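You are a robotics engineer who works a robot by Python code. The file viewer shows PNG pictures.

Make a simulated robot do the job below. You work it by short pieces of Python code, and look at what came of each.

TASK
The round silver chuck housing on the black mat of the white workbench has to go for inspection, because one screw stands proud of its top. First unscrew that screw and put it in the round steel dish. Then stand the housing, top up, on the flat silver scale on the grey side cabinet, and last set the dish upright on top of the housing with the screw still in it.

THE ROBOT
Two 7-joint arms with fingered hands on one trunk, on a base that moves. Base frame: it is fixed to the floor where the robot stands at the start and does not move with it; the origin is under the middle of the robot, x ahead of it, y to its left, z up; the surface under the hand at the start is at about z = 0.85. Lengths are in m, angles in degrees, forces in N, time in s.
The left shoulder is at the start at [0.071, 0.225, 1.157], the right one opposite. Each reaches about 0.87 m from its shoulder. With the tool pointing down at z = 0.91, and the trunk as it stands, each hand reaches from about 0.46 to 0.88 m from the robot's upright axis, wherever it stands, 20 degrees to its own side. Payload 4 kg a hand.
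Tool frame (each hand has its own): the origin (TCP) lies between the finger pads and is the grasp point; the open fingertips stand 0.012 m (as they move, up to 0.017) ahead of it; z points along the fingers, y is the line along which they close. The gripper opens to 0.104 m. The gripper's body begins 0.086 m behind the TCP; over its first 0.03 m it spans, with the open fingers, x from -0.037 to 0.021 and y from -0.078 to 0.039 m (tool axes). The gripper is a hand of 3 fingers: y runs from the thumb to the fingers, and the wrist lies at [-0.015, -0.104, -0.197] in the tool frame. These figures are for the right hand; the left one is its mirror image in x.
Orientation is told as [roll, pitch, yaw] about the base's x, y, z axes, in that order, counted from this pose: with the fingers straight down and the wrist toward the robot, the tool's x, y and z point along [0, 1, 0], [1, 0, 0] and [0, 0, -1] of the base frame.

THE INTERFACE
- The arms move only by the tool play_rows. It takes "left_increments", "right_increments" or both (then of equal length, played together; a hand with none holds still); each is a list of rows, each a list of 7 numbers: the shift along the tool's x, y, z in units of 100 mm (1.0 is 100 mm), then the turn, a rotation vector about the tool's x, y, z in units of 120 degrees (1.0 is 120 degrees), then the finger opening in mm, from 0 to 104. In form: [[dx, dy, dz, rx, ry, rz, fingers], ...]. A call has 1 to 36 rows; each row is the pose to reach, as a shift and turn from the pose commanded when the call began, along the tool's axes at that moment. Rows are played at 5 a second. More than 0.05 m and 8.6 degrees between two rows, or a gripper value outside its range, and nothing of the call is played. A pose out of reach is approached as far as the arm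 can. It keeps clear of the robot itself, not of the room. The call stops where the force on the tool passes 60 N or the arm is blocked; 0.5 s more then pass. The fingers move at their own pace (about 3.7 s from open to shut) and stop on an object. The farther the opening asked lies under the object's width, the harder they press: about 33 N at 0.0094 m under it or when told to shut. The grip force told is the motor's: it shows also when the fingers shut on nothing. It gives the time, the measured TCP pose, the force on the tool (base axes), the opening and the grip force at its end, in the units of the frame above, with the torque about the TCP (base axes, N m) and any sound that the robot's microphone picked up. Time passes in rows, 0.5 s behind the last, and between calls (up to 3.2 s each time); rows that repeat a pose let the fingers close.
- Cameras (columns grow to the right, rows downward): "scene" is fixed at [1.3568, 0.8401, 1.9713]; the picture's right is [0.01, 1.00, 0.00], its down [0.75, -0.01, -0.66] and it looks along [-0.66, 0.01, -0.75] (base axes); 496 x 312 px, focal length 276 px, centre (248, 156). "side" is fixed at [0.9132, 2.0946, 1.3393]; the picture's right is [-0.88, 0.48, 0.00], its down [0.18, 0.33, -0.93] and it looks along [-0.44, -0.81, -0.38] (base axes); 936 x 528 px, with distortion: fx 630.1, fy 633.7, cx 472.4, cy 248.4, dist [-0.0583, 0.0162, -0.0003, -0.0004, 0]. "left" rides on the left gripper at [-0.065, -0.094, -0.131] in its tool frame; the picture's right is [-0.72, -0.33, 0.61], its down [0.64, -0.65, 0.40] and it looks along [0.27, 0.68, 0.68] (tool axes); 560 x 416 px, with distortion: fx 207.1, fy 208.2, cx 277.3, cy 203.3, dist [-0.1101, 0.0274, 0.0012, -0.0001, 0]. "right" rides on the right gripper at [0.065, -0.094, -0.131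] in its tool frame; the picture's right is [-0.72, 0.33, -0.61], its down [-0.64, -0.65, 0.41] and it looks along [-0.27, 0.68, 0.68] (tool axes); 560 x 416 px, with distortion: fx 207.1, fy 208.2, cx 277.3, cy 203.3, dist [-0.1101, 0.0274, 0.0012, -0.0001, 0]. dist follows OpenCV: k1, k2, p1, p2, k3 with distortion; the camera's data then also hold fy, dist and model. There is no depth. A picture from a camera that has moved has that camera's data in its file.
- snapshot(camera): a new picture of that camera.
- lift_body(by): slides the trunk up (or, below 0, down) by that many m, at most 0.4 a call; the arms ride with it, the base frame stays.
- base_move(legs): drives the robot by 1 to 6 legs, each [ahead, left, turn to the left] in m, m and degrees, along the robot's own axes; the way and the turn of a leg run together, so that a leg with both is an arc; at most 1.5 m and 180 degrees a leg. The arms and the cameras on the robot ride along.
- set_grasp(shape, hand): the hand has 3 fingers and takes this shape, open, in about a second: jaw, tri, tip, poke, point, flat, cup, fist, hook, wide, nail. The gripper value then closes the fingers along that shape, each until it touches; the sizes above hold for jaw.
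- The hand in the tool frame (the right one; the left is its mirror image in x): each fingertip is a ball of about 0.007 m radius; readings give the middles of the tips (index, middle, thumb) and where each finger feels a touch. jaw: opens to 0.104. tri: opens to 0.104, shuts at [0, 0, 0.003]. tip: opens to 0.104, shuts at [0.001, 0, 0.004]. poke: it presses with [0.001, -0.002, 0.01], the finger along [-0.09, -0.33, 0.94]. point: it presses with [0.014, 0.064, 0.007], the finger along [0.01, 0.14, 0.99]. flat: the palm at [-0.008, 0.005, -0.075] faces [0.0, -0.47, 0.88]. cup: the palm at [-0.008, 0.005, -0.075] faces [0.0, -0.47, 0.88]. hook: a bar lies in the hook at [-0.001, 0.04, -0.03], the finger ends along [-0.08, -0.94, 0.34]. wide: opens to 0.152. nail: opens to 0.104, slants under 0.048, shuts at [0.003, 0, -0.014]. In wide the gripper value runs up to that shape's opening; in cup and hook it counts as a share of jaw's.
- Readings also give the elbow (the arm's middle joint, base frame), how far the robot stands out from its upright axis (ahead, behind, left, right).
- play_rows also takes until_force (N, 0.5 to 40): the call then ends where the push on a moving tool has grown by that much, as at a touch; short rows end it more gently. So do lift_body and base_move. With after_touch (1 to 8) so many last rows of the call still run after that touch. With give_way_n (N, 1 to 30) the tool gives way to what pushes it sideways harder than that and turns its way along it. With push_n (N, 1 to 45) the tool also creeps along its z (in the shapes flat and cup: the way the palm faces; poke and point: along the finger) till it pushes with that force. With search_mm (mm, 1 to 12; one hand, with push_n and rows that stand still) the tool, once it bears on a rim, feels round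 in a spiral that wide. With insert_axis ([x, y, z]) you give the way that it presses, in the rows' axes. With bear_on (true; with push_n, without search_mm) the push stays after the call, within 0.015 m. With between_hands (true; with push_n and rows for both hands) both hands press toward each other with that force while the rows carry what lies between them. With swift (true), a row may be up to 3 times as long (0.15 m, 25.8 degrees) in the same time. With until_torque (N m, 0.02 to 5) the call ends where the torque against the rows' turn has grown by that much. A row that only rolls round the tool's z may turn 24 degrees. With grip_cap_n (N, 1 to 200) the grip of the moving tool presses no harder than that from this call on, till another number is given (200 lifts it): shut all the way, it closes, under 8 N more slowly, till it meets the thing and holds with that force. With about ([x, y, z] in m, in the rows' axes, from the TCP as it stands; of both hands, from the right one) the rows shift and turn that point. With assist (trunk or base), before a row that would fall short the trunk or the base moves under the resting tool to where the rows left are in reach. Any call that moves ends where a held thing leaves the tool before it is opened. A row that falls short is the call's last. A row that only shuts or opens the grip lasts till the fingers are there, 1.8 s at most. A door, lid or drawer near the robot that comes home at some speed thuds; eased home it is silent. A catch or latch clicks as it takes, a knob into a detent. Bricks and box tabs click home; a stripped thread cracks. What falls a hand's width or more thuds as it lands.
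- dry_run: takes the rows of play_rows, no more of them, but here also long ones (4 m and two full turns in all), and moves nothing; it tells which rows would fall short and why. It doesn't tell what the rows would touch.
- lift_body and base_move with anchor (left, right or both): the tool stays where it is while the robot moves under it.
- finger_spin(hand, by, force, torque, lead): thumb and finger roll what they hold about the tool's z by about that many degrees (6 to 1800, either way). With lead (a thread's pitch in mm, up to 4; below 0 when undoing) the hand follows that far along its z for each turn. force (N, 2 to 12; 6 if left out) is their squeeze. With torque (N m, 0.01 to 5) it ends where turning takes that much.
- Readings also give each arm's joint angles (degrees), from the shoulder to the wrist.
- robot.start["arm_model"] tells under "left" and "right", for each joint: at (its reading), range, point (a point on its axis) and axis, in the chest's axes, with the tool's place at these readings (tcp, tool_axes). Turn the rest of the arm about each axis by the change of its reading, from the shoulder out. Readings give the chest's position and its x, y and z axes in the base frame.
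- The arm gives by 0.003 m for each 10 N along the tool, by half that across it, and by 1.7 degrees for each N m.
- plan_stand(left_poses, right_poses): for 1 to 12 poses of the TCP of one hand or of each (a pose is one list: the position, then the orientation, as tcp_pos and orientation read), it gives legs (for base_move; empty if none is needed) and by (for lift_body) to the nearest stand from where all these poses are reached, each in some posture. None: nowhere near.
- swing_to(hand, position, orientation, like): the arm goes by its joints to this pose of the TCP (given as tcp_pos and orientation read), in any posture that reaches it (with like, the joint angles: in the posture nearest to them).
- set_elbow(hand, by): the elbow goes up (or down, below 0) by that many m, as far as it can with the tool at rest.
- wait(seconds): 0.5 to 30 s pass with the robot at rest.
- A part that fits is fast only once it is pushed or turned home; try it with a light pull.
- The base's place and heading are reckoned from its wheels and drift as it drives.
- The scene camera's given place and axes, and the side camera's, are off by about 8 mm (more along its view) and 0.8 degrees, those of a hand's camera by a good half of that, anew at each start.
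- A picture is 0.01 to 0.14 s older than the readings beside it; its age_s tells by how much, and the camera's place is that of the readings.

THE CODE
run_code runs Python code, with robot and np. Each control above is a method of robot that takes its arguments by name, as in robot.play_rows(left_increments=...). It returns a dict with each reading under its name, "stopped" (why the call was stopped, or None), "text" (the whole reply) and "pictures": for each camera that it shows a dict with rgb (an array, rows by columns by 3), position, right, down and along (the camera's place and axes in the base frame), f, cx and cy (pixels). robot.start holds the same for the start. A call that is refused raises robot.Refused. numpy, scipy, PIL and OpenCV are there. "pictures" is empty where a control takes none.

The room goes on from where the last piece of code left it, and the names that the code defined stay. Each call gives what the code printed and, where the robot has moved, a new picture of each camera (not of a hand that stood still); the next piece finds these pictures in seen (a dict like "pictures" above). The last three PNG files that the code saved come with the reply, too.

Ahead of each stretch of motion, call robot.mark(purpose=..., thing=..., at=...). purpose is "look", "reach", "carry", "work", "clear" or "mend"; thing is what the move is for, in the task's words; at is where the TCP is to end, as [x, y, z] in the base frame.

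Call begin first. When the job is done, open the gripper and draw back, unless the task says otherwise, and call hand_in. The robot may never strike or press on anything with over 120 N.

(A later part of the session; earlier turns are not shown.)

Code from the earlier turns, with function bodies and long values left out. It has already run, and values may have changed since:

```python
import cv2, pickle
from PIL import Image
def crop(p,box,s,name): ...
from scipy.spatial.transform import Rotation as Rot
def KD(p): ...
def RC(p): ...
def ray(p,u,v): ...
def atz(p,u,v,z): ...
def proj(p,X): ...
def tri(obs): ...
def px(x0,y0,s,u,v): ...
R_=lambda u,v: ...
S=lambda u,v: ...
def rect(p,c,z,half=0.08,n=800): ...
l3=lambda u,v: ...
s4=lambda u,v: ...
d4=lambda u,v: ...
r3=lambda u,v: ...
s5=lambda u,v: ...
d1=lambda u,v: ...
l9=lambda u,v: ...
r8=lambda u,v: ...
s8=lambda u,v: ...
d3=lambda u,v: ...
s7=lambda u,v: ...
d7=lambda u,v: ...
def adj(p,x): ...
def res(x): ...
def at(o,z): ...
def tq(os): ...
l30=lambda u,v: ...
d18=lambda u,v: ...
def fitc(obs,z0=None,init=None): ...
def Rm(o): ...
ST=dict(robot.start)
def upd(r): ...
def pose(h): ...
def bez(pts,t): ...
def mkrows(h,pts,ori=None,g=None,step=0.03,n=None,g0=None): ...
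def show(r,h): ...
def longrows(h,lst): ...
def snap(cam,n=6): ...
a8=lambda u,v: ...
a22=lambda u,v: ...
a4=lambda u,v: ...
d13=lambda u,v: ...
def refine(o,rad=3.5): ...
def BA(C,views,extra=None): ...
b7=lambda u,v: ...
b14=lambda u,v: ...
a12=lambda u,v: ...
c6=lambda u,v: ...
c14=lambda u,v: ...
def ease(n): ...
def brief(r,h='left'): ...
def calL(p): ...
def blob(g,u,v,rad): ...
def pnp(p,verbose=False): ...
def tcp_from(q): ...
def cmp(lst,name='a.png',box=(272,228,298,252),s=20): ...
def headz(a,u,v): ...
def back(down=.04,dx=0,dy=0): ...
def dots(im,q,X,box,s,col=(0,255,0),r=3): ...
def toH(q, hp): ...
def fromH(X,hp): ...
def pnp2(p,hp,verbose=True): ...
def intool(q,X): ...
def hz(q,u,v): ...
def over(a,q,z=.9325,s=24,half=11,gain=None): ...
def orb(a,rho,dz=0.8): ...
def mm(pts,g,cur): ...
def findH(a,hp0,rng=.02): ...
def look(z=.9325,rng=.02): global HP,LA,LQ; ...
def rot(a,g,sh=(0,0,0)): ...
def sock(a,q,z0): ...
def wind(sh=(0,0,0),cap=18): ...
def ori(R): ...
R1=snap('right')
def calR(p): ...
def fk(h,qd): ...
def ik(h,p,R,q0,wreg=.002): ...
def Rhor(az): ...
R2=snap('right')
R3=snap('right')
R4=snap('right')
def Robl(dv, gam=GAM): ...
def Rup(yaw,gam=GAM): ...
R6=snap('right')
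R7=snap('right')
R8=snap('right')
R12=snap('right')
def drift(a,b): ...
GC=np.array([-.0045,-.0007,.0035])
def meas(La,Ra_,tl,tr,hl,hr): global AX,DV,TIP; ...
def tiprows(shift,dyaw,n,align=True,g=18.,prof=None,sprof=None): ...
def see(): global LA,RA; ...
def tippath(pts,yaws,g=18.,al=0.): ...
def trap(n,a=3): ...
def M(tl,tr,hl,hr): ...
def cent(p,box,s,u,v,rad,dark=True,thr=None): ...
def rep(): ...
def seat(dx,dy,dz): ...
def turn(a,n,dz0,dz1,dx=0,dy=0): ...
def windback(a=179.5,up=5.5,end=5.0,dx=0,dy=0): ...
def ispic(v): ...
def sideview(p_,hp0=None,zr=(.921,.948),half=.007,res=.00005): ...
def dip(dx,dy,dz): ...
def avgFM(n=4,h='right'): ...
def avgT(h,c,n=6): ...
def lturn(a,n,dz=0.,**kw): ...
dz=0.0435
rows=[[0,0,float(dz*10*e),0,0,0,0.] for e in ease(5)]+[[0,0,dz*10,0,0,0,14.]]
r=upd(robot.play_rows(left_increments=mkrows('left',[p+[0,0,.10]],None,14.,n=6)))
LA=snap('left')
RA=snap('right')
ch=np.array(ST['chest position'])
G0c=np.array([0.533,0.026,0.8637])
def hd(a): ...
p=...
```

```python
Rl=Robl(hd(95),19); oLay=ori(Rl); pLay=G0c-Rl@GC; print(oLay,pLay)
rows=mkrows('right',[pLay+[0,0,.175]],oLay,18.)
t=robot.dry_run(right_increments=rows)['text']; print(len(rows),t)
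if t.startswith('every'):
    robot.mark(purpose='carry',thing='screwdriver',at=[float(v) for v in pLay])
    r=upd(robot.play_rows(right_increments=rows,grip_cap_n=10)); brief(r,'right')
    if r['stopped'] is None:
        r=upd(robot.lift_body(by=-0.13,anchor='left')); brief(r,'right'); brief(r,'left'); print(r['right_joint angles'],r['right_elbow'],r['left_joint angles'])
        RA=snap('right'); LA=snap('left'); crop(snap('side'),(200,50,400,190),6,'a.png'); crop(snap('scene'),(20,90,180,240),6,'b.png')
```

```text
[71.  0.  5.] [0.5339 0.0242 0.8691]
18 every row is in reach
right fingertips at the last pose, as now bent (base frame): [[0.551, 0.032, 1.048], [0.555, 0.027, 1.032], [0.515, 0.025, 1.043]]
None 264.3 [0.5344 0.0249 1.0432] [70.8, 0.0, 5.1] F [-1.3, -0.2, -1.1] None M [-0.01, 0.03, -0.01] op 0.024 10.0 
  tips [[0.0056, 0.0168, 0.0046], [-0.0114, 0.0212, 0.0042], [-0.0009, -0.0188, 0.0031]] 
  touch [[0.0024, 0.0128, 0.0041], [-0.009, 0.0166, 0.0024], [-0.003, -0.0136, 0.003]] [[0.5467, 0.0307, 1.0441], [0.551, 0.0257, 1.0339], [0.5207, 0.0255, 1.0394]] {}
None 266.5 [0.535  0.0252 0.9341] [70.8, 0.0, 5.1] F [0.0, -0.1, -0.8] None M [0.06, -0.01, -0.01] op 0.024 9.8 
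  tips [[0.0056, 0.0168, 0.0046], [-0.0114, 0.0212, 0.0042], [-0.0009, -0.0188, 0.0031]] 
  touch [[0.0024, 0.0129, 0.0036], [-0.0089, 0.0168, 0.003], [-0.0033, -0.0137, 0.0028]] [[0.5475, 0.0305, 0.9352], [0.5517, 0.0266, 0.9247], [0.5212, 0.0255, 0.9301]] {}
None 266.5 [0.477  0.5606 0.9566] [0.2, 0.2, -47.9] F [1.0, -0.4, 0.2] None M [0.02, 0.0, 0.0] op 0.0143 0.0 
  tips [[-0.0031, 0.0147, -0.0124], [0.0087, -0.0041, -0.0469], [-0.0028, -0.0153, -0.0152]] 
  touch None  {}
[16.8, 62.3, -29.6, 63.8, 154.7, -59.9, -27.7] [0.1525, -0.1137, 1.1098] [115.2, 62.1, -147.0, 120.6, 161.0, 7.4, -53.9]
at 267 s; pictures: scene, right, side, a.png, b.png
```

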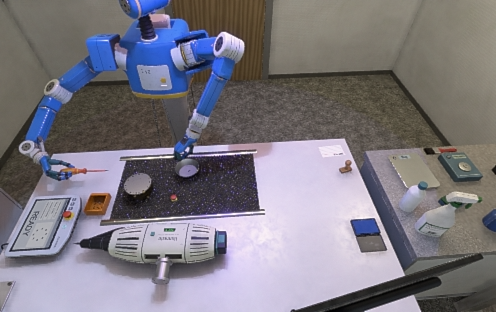

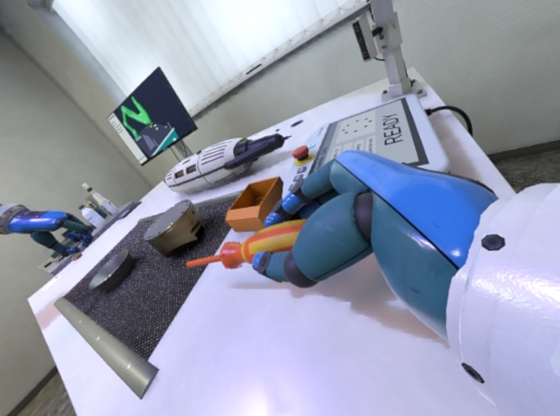

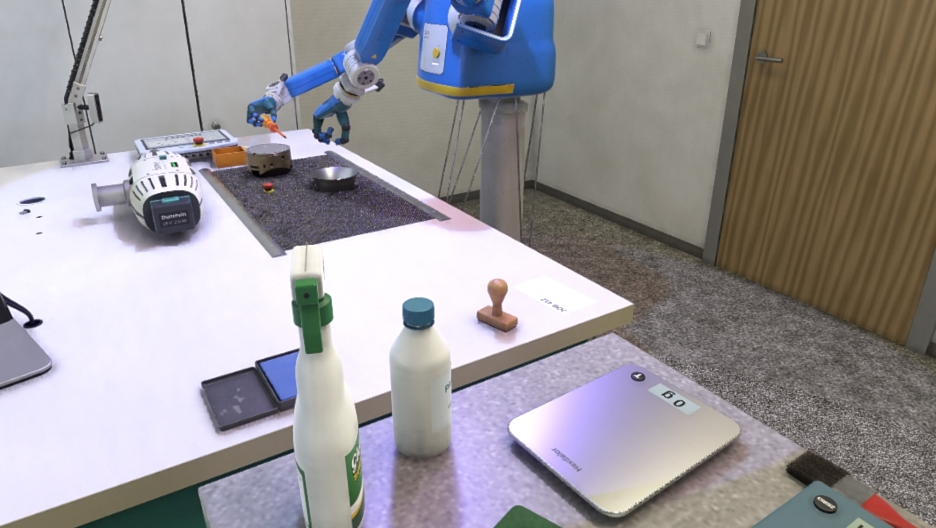

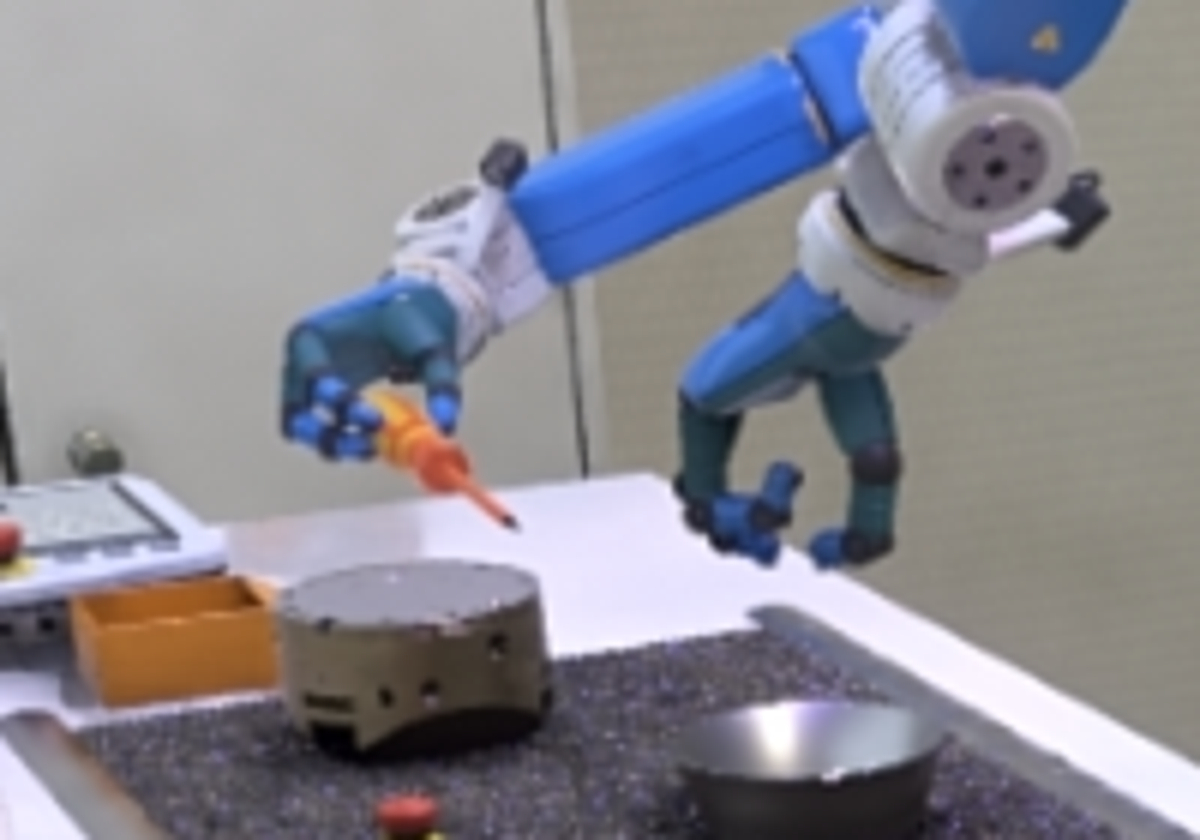

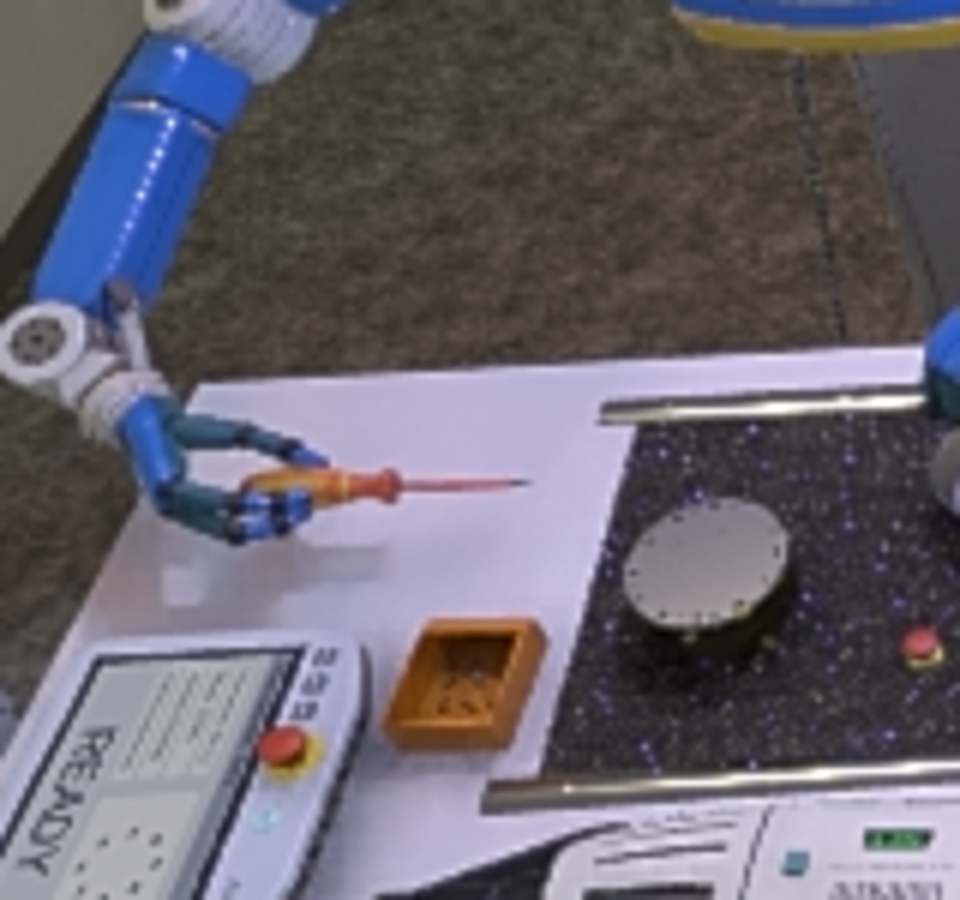

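```python
p,Rt=pose('right'); oL2=ori(Robl(hd(95),20))
rows=mkrows('right',[np.r_[pLay[:2],0.8675]],oL2,18.,n=7)
t=robot.dry_run(right_increments=rows)['text']; print(t)
if t.startswith('every'):
    r=upd(robot.play_rows(right_increments=rows,until_force=2.5)); brief(r,'right'); print(r['right_joint angles'])
    RA=snap('right'); crop(RA,(170,170,350,310),6,'a.png')
```

```text
every row is in reach
right fingertips at the last pose, as now bent (base frame): [[0.55, 0.032, 0.872], [0.554, 0.026, 0.856], [0.514, 0.025, 0.866]]
stopped in row 7 (right hand): the force on the tool changed by as much as was asked; the commanded pose now lies on the row's line, as far along as the tool got 269.9 [0.5334 0.0242 0.8731] [70.5, 0.1, 5.1] F [0.1, 0.1, 2.5] None M [0.05, 0.02, 0.0] op 0.0243 9.8 
  tips [[0.0056, 0.0168, 0.0046], [-0.0114, 0.0212, 0.0042], [0.0002, -0.0198, 0.0022]] 
  touch [[0.0033, 0.0131, 0.0052], [-0.0099, 0.0156, 0.0029], [-0.0021, -0.014, 0.0025]] [[0.5459, 0.0313, 0.8745], [0.549, 0.025, 0.8628], [0.5193, 0.0246, 0.8703]] {}
[17.4, 49.5, -19.4, 49.9, 140.0, -68.0, -30.1]
at 270 s; pictures: scene, right, side, a.png
```

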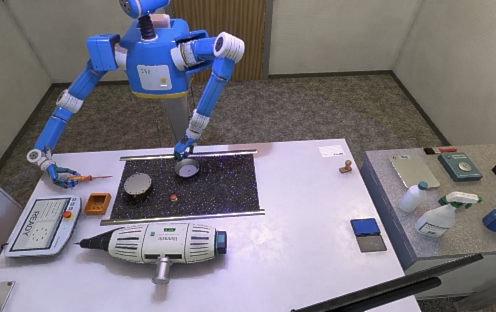

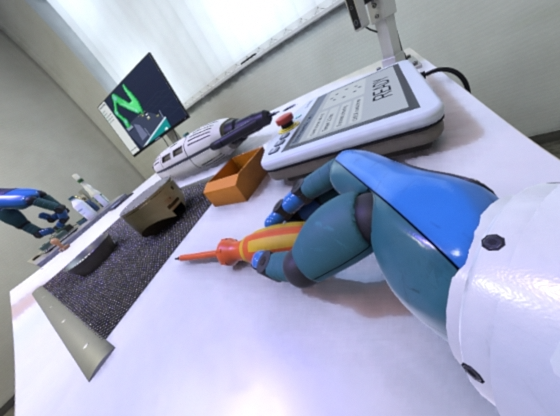

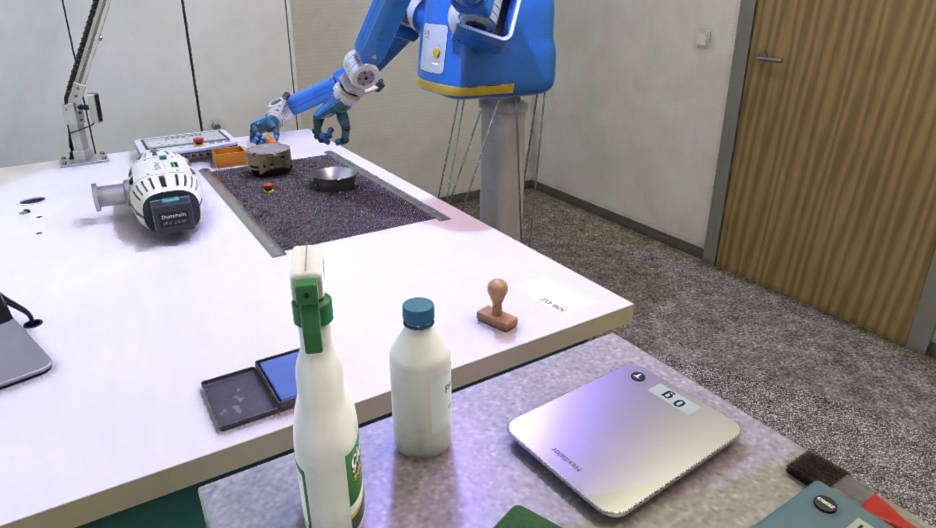

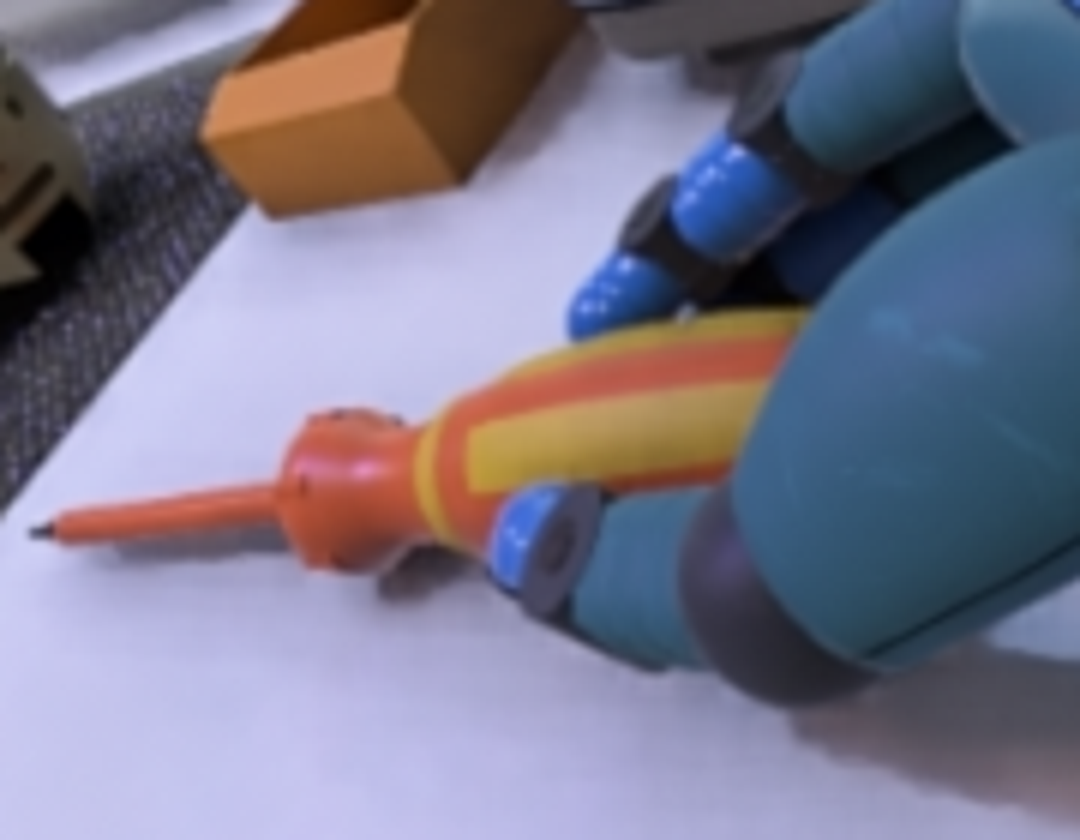

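```python
p,Rt=pose('right'); pG=np.array([0.533,0.028,0.8675])
robot.mark(purpose='reach',thing='screwdriver',at=[float(v) for v in pG])
rows=[[0,0,0,0,0,0,42.]]+mkrows('right',[p+[0,0,.012],pG],[0,0,5],42.,n=13)
t=robot.dry_run(right_increments=rows)['text']; print(t)
if t.startswith('every'):
    r=upd(robot.play_rows(right_increments=rows)); brief(r,'right'); print(r['right_joint angles'])
    RA=snap('right'); Image.fromarray(rect(calR(RA),[0.533,0.08],0.8637,0.12,800)).save('a.png')
```

```text
every row is in reach
right fingertips at the last pose, as now bent (base frame): [[0.549, 0.036, 0.863], [0.555, 0.019, 0.863], [0.514, 0.027, 0.865]]
None 273.9 [0.5328 0.0271 0.866 ] [-0.2, -0.3, 4.9] F [-0.4, -0.3, 0.0] None M [-0.03, -0.01, 0.01] op 0.0419 0.1 
  tips [[0.0064, 0.0279, 0.0038], [-0.0113, 0.0287, 0.004], [0.0003, -0.0296, 0.003]] 
  touch None  {}
[23.7, 74.7, -46.4, 104.5, 44.5, -40.7, 43.6]
at 274 s; pictures: scene, right, side, a.png
```

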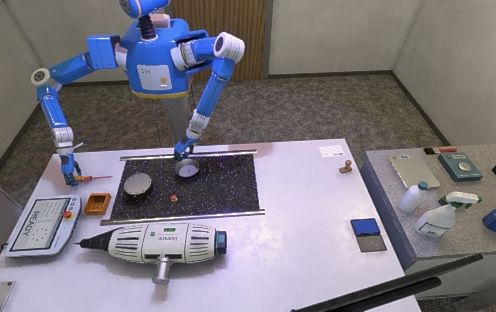

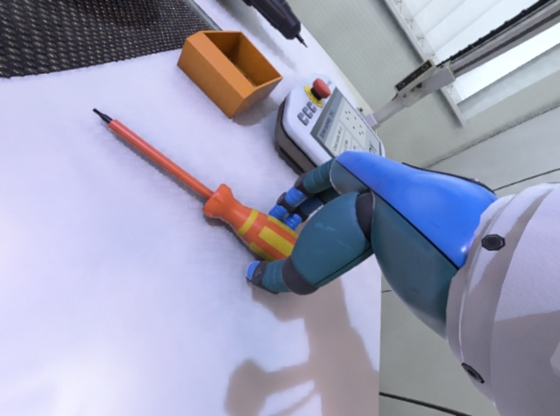

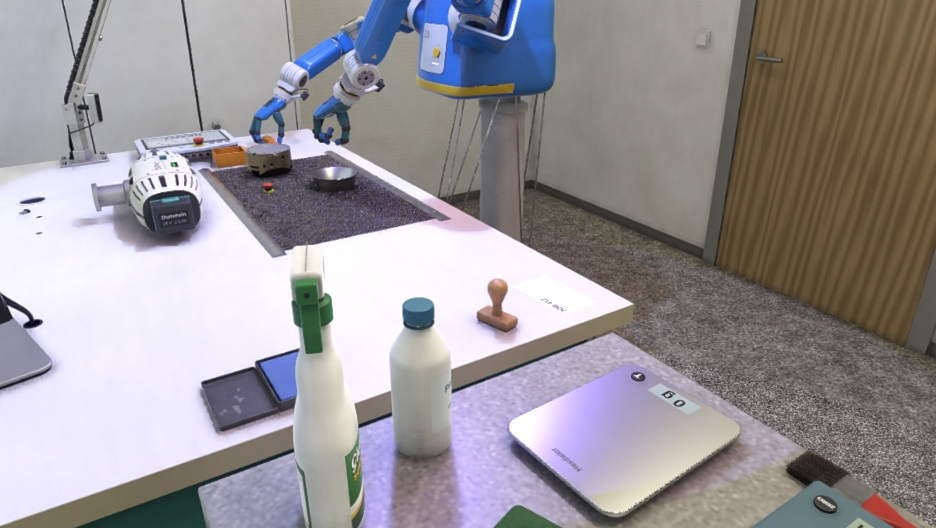

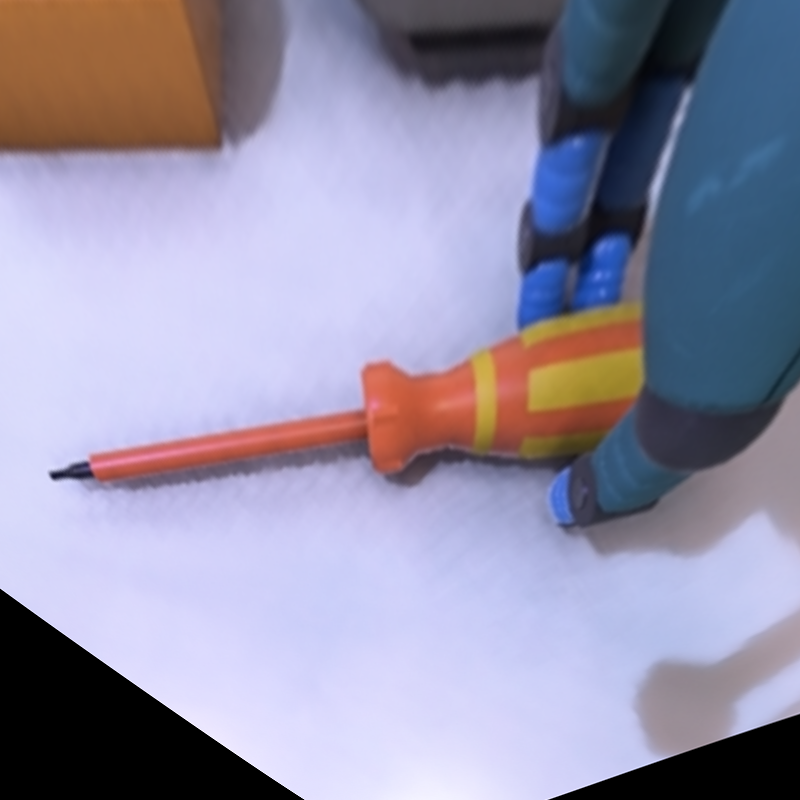

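```python
p,Rt=pose('right')
rows=mkrows('right',[p+[.002,0,0.001]],[0,0,8],30.,n=2); rows+=[rows[-1][:6]+[16.]]*2
r=upd(robot.play_rows(right_increments=rows,grip_cap_n=6)); brief(r,'right')
if r['right_touch'] and r['right_touch'][2] is not None:
    p,Rt=pose('right'); tg=np.array([0.5305,0.0256,p[2]]); robot.mark(purpose='carry',thing='screwdriver',at=[float(v) for v in tg])
    r=upd(robot.play_rows(right_increments=mkrows('right',[p+[0,0,.004],tg+[0,0,.004],tg],[0,0,96.4],16.))); brief(r,'right'); print(r['right_joint angles'])
RA=snap('right'); Image.fromarray(rect(calR(RA),[0.48,0.02],0.8637,0.12,800)).save('a.png')
S=snap('scene'); W=Image.new('RGB',(1200,600)); W.paste(Image.fromarray(robot.start['pictures']['scene']['rgb']).crop((30,130,130,230)).resize((600,600),Image.BICUBIC),(0,0)); W.paste(Image.fromarray(S['rgb']).crop((30,130,130,230)).resize((600,600),Image.BICUBIC),(600,0)); W.save('b.png')
```

```text
None 275.2 [0.5359 0.0281 0.8678] [-0.1, 0.2, 7.9] F [-0.3, -0.2, -0.5] [0.07, 0.82, -0.21] M [-0.01, 0.03, 0.02] op 0.0308 6.0 
  tips [[0.0061, 0.0202, 0.0045], [-0.0113, 0.0207, 0.0032], [0.0005, -0.0255, 0.0029]] 
  touch [[0.0057, 0.0148, 0.0012], [-0.0119, 0.016, 0.0004], [-0.0004, -0.0188, 0.0021]] [[0.5498, 0.0358, 0.8665], [0.5534, 0.0185, 0.8674], [0.5173, 0.0251, 0.8658]] {}
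None 279.2 [0.5301 0.0257 0.8688] [0.2, -0.1, 96.6] F [0.0, -0.3, -1.7] None M [0.0, -0.02, -0.02] op 0.0303 5.9 
  tips [[0.0061, 0.0202, 0.0045], [-0.0113, 0.0207, 0.0032], [0.001, -0.0238, 0.0029]] 
  touch [[0.0064, 0.0153, 0.0012], [-0.0107, 0.0163, 0.0007], [0.0006, -0.0185, 0.0019]] [[0.522, 0.0402, 0.8676], [0.5389, 0.0431, 0.8681], [0.5316, 0.0073, 0.8669]] {}
[41.3, 61.4, -50.2, 64.4, 115.2, -77.4, -98.6]
at 279 s; pictures: scene, right, side, a.png, b.png
```

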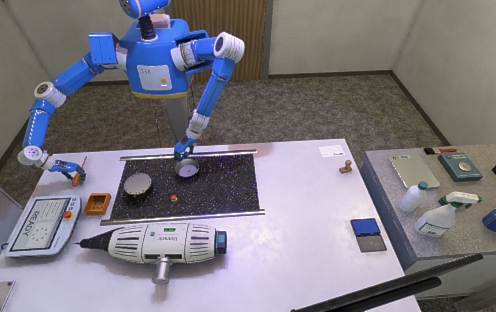

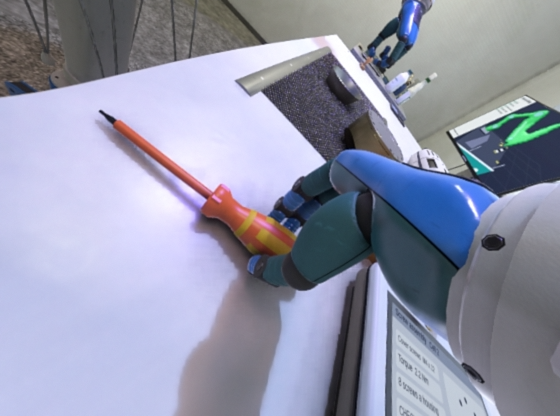

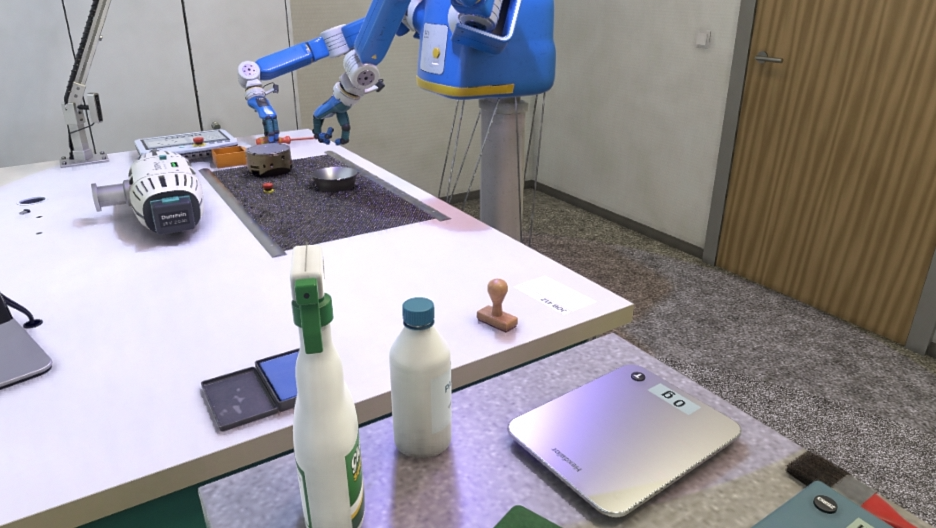

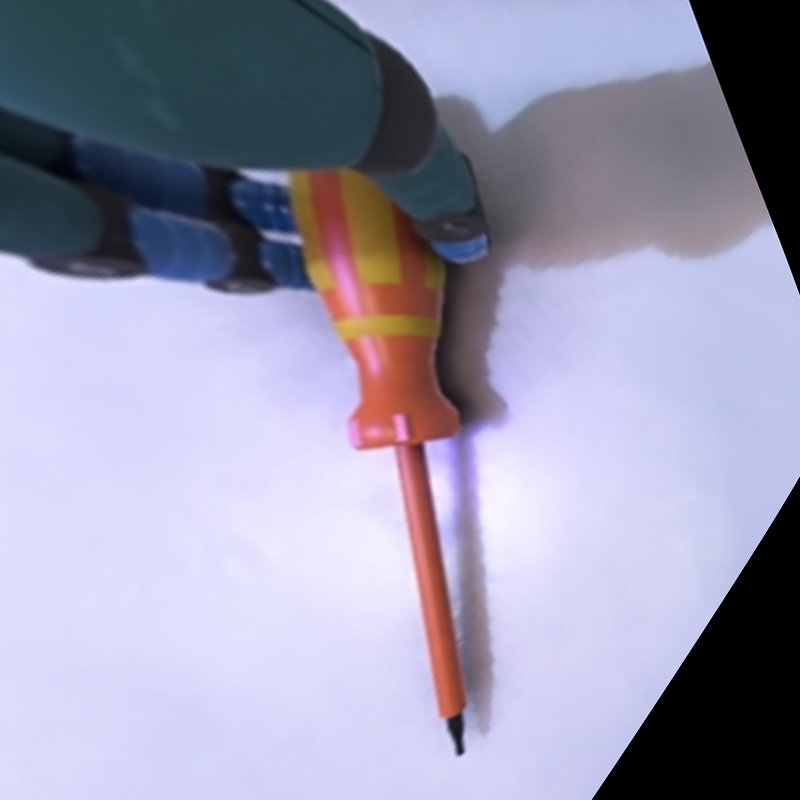

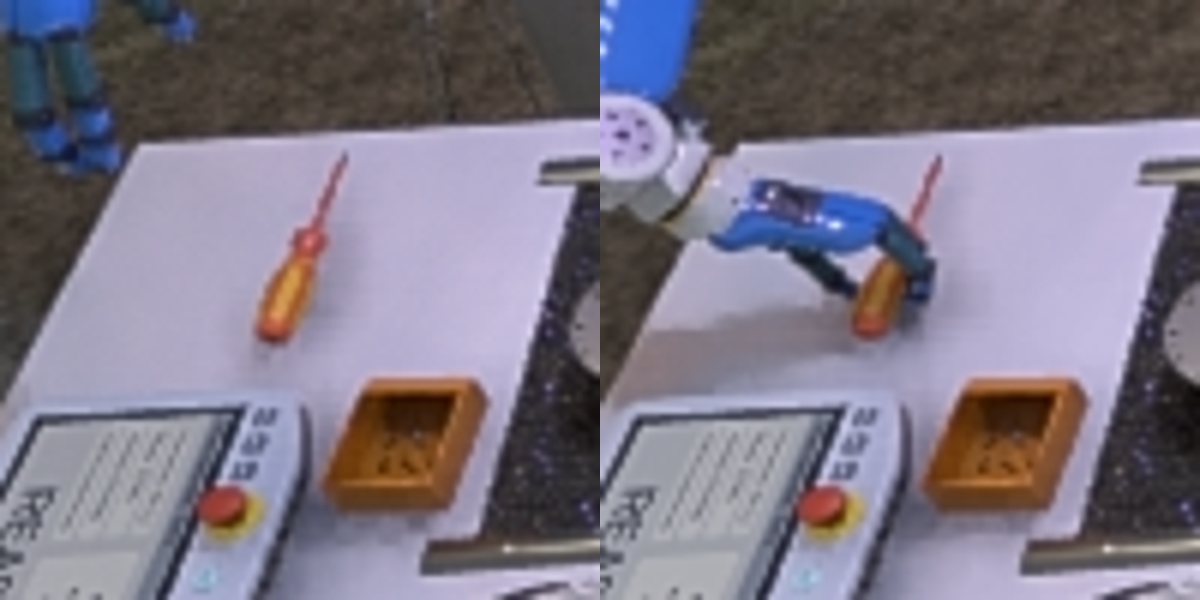

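```python
ims=[rect(calR(x),[0.51,0.022],0.868,0.08,560) for x in (R1,R2,RA)]
Image.fromarray(np.hstack(ims)).save('a.png')
W=Image.new('RGB',(560*3,416*2))
for i,x in enumerate((R3,R4,R6,R7,R8,R12)): W.paste(Image.fromarray(x['rgb']),(560*(i%3),416*(i//3)))
W.save('b.png')
```

```text
at 279 s; pictures: a.png, b.png
```

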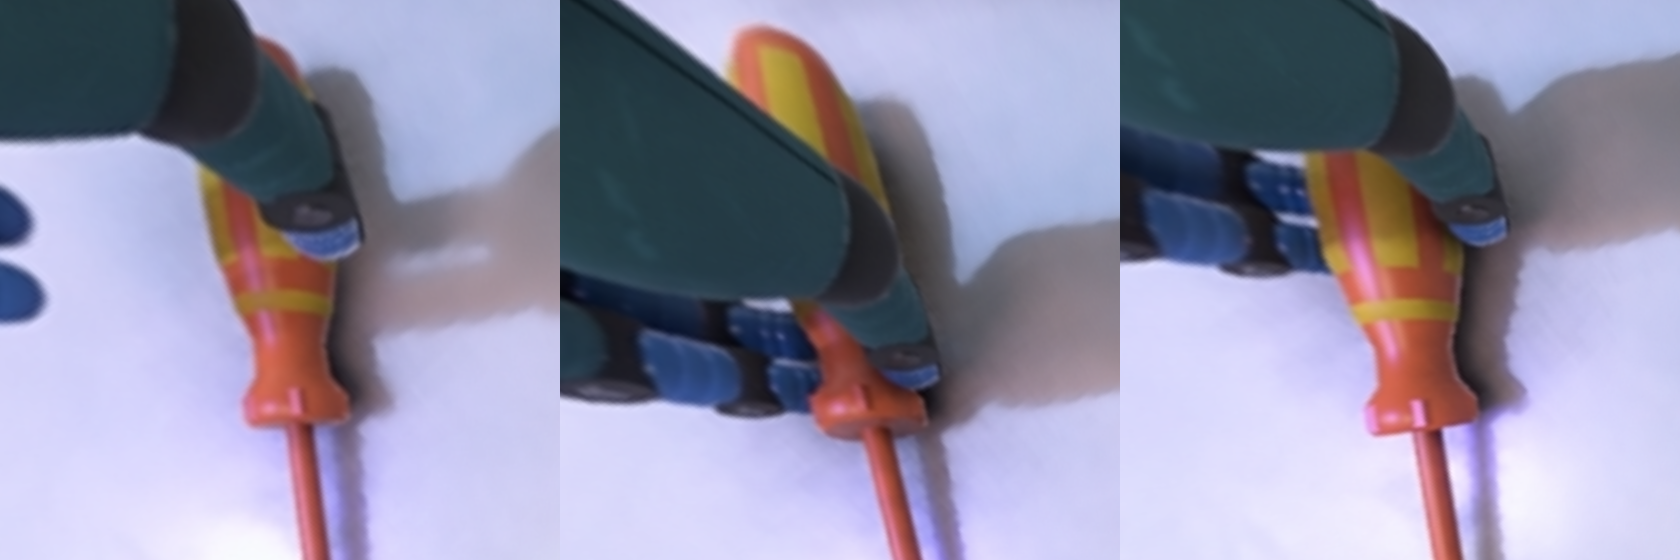

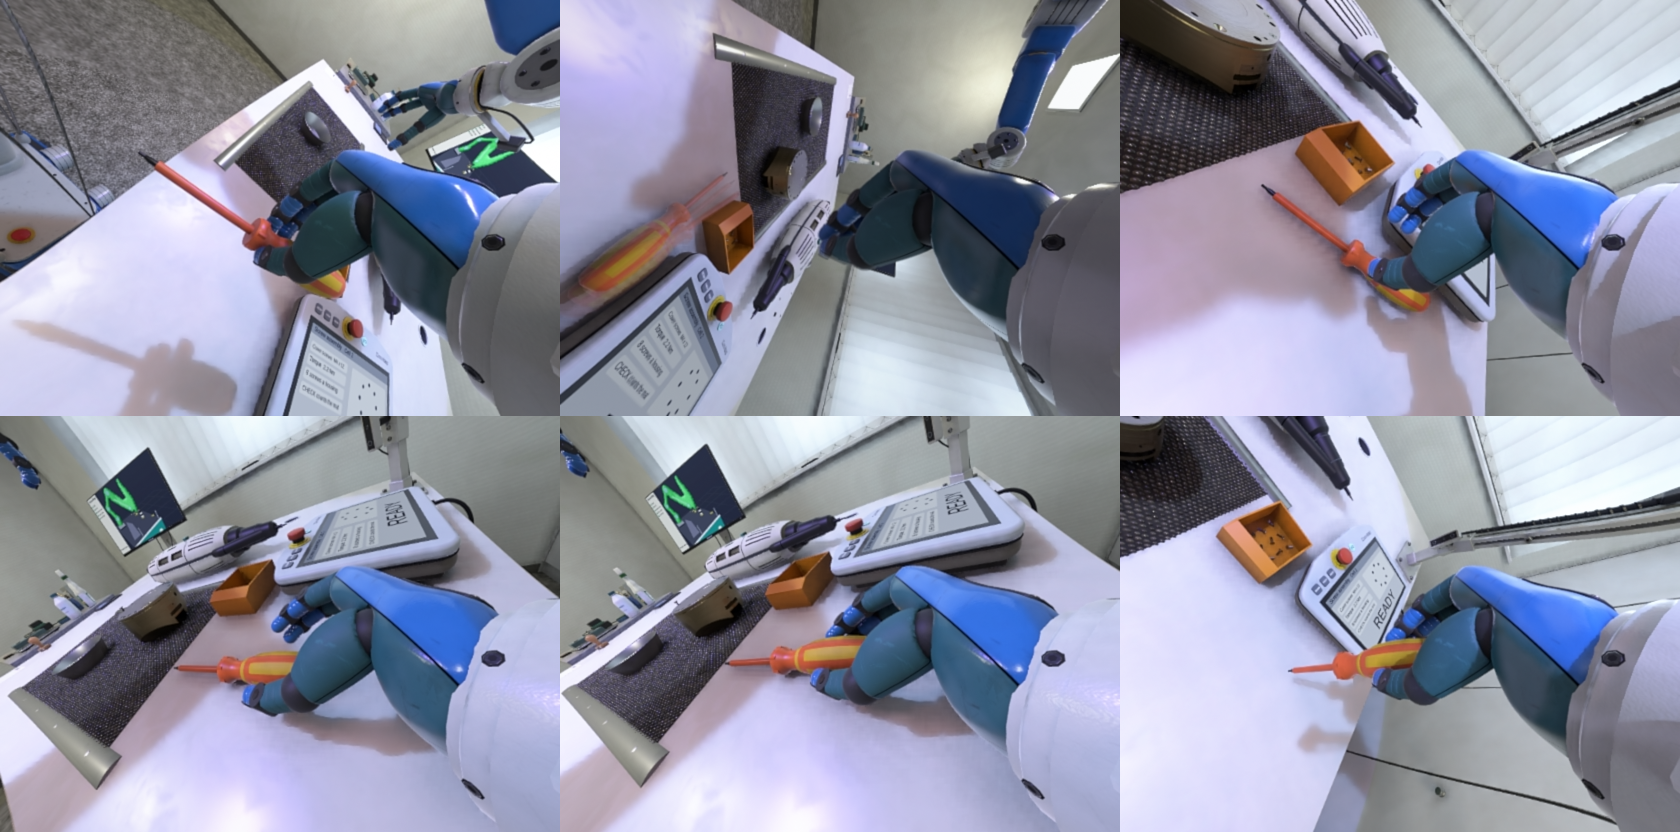

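```python
p,Rt=pose('right'); robot.mark(purpose='clear',thing='screwdriver',at=[float(v) for v in p])
r=upd(robot.play_rows(right_increments=[[0,0,.012,0,0,0,16.],[0,0,.012,0,0,0,46.]])); brief(r,'right')
p,Rt=pose('right'); HC=np.array([0.601,0.3535]); oH=[0,0,22]
rows=mkrows('right',[p+[0,0,.10],p+[0,.03,.14],np.r_[HC,1.0]-[0,.05,0],np.r_[HC,.958]],oH,104.,g0=46.,step=.04)
t=robot.dry_run(right_increments=rows)['text']; print(len(rows),t); print(np.round([p+Rt@np.array(x[:3])/10 for x in rows],3))
if t.startswith('every'):
    robot.mark(purpose='reach',thing='chuck housing',at=[*map(float,HC),0.905])
    r=upd(robot.play_rows(right_increments=rows)); r=upd(robot.set_grasp(shape='wide',hand='right')); brief(r,'right'); print(r['right_joint angles'])
    RA=snap('right'); LA=snap('left')
    def circ(q_,c,z,rad,half=.08,n=560):
        im=rect(q_,c,z,half,n).copy(); im=np.clip(im*1.4,0,255).astype(np.uint8); cv2.circle(im,(n//2,n//2),int(round(rad/half*n/2)),(255,255,0),1); return im
    Image.fromarray(np.hstack([circ(calR(RA),HC,.9241,.0587),circ(calL(LA),HC,.9241,.0587)])).save('a.png'); crop(snap('side'),(215,70,385,200),7,'b.png')
```

```text
None 280.5 [0.529  0.0253 0.8666] [0.2, -0.1, 96.6] F [0.6, -0.1, 0.7] None M [0.01, 0.01, 0.01] op 0.0461 0.0 
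  tips [[0.0058, 0.0301, 0.0043], [-0.0105, 0.0298, 0.0039], [0.0003, -0.0314, 0.0032]] 
  touch None  {}
16 every row is in reach
right fingertips at the last pose, as now bent (base frame): [[0.628, 0.371, 0.955], [0.634, 0.355, 0.955], [0.574, 0.342, 0.956]]
[[0.529 0.025 0.871]
 [0.529 0.026 0.884]
 [0.529 0.028 0.905]
 [0.531 0.036 0.93 ]
 [0.535 0.055 0.954]
 [0.541 0.084 0.971]
 [0.55  0.119 0.982]
 [0.559 0.156 0.987]
 [0.568 0.194 0.989]
 [0.577 0.23  0.988]
 [0.585 0.264 0.985]
 [0.591 0.294 0.98 ]
 [0.597 0.319 0.974]
 [0.6   0.338 0.967]
 [0.601 0.35  0.961]
 [0.601 0.354 0.958]]
None 285.7 [0.6026 0.3545 0.9584] [-0.1, -0.1, 21.7] F [-0.1, 0.0, -0.2] None M [0.01, 0.01, 0.02] op 0.1504 0.0 
  tips [[0.0056, 0.0822, -0.0139], [-0.0125, 0.0808, -0.012], [-0.0014, -0.0828, -0.0135]] 
  touch None  {}
[60.3, 40.7, -63.0, 97.2, 43.9, -64.2, 49.3]
at 286 s; pictures: scene, right, side, a.png, b.png
```

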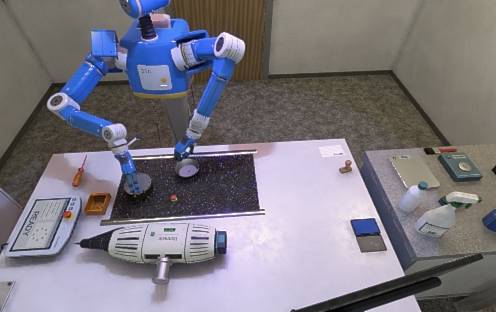

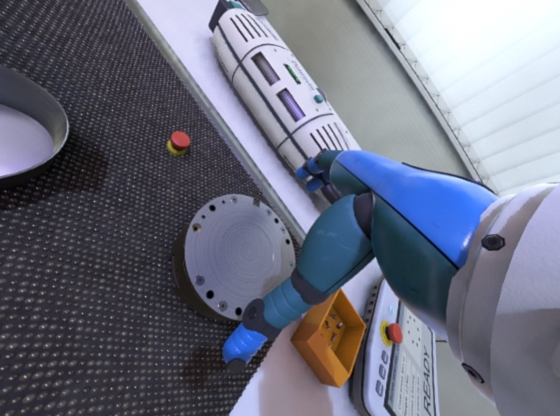

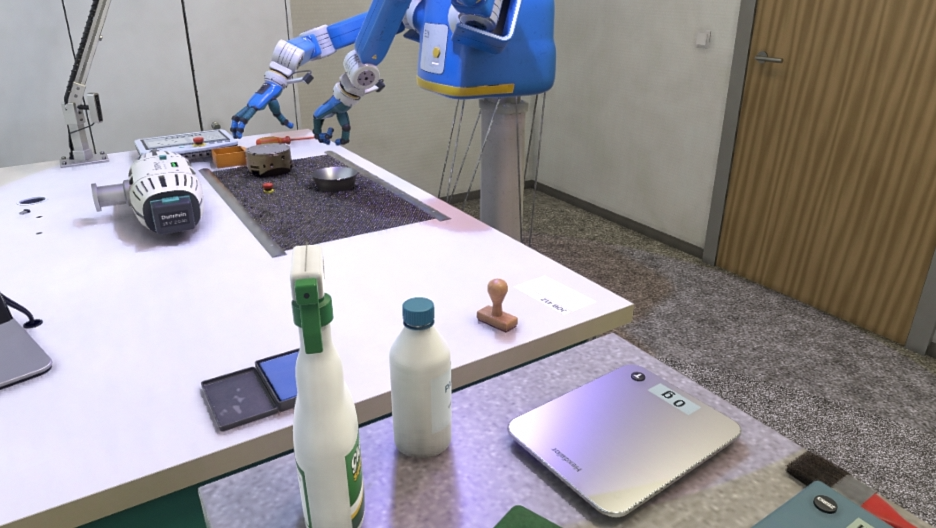

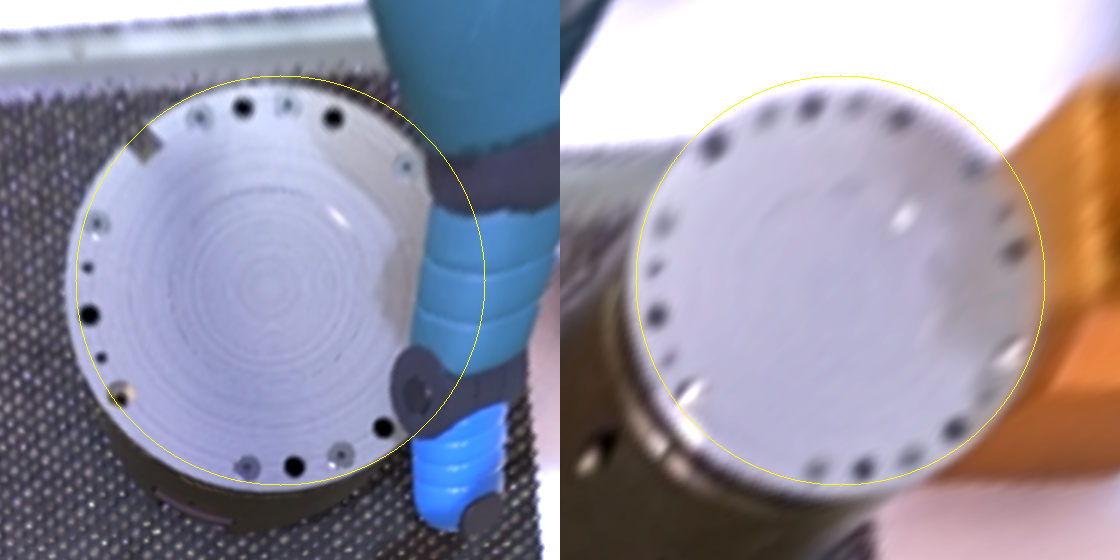

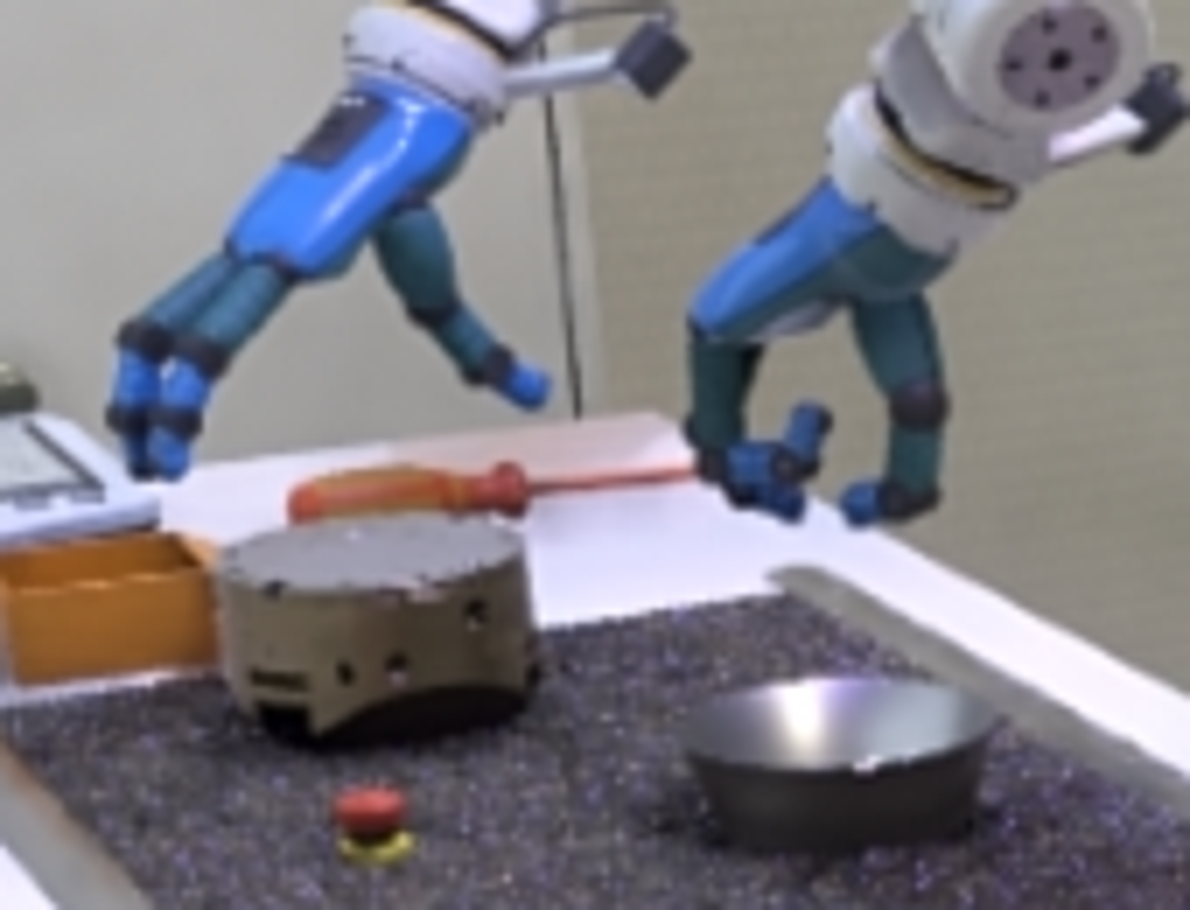

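```python
HC=np.array([0.599,0.356]); p,Rt=pose('right'); tg=np.r_[HC,0.899]-Rm(oH)@[-0.001,0,0]
r=upd(robot.play_rows(right_increments=mkrows('right',[tg+[0,0,.03],tg],oH,134.,g0=152.,n=6),grip_cap_n=10)); brief(r,'right')
RA=snap('right'); crop(snap('side'),(220,95,320,185),10,'a.png'); crop(RA,(150,130,350,370),4,'b.png')
```

```text
None 287.4 [0.599  0.3569 0.9003] [-0.1, 0.2, 22.2] F [-2.9, -0.4, 4.4] None M [-0.11, 0.17, -0.07] op 0.1401 5.1 
  tips [[0.0058, 0.0742, -0.0067], [-0.0106, 0.0749, -0.0068], [0.0002, -0.0779, -0.0111]] 
  touch [None, None, [-0.0015, -0.0584, -0.0225]] [None, None, [0.5456, 0.3335, 0.923]] {}
at 287 s; pictures: scene, right, side, a.png, b.png
```

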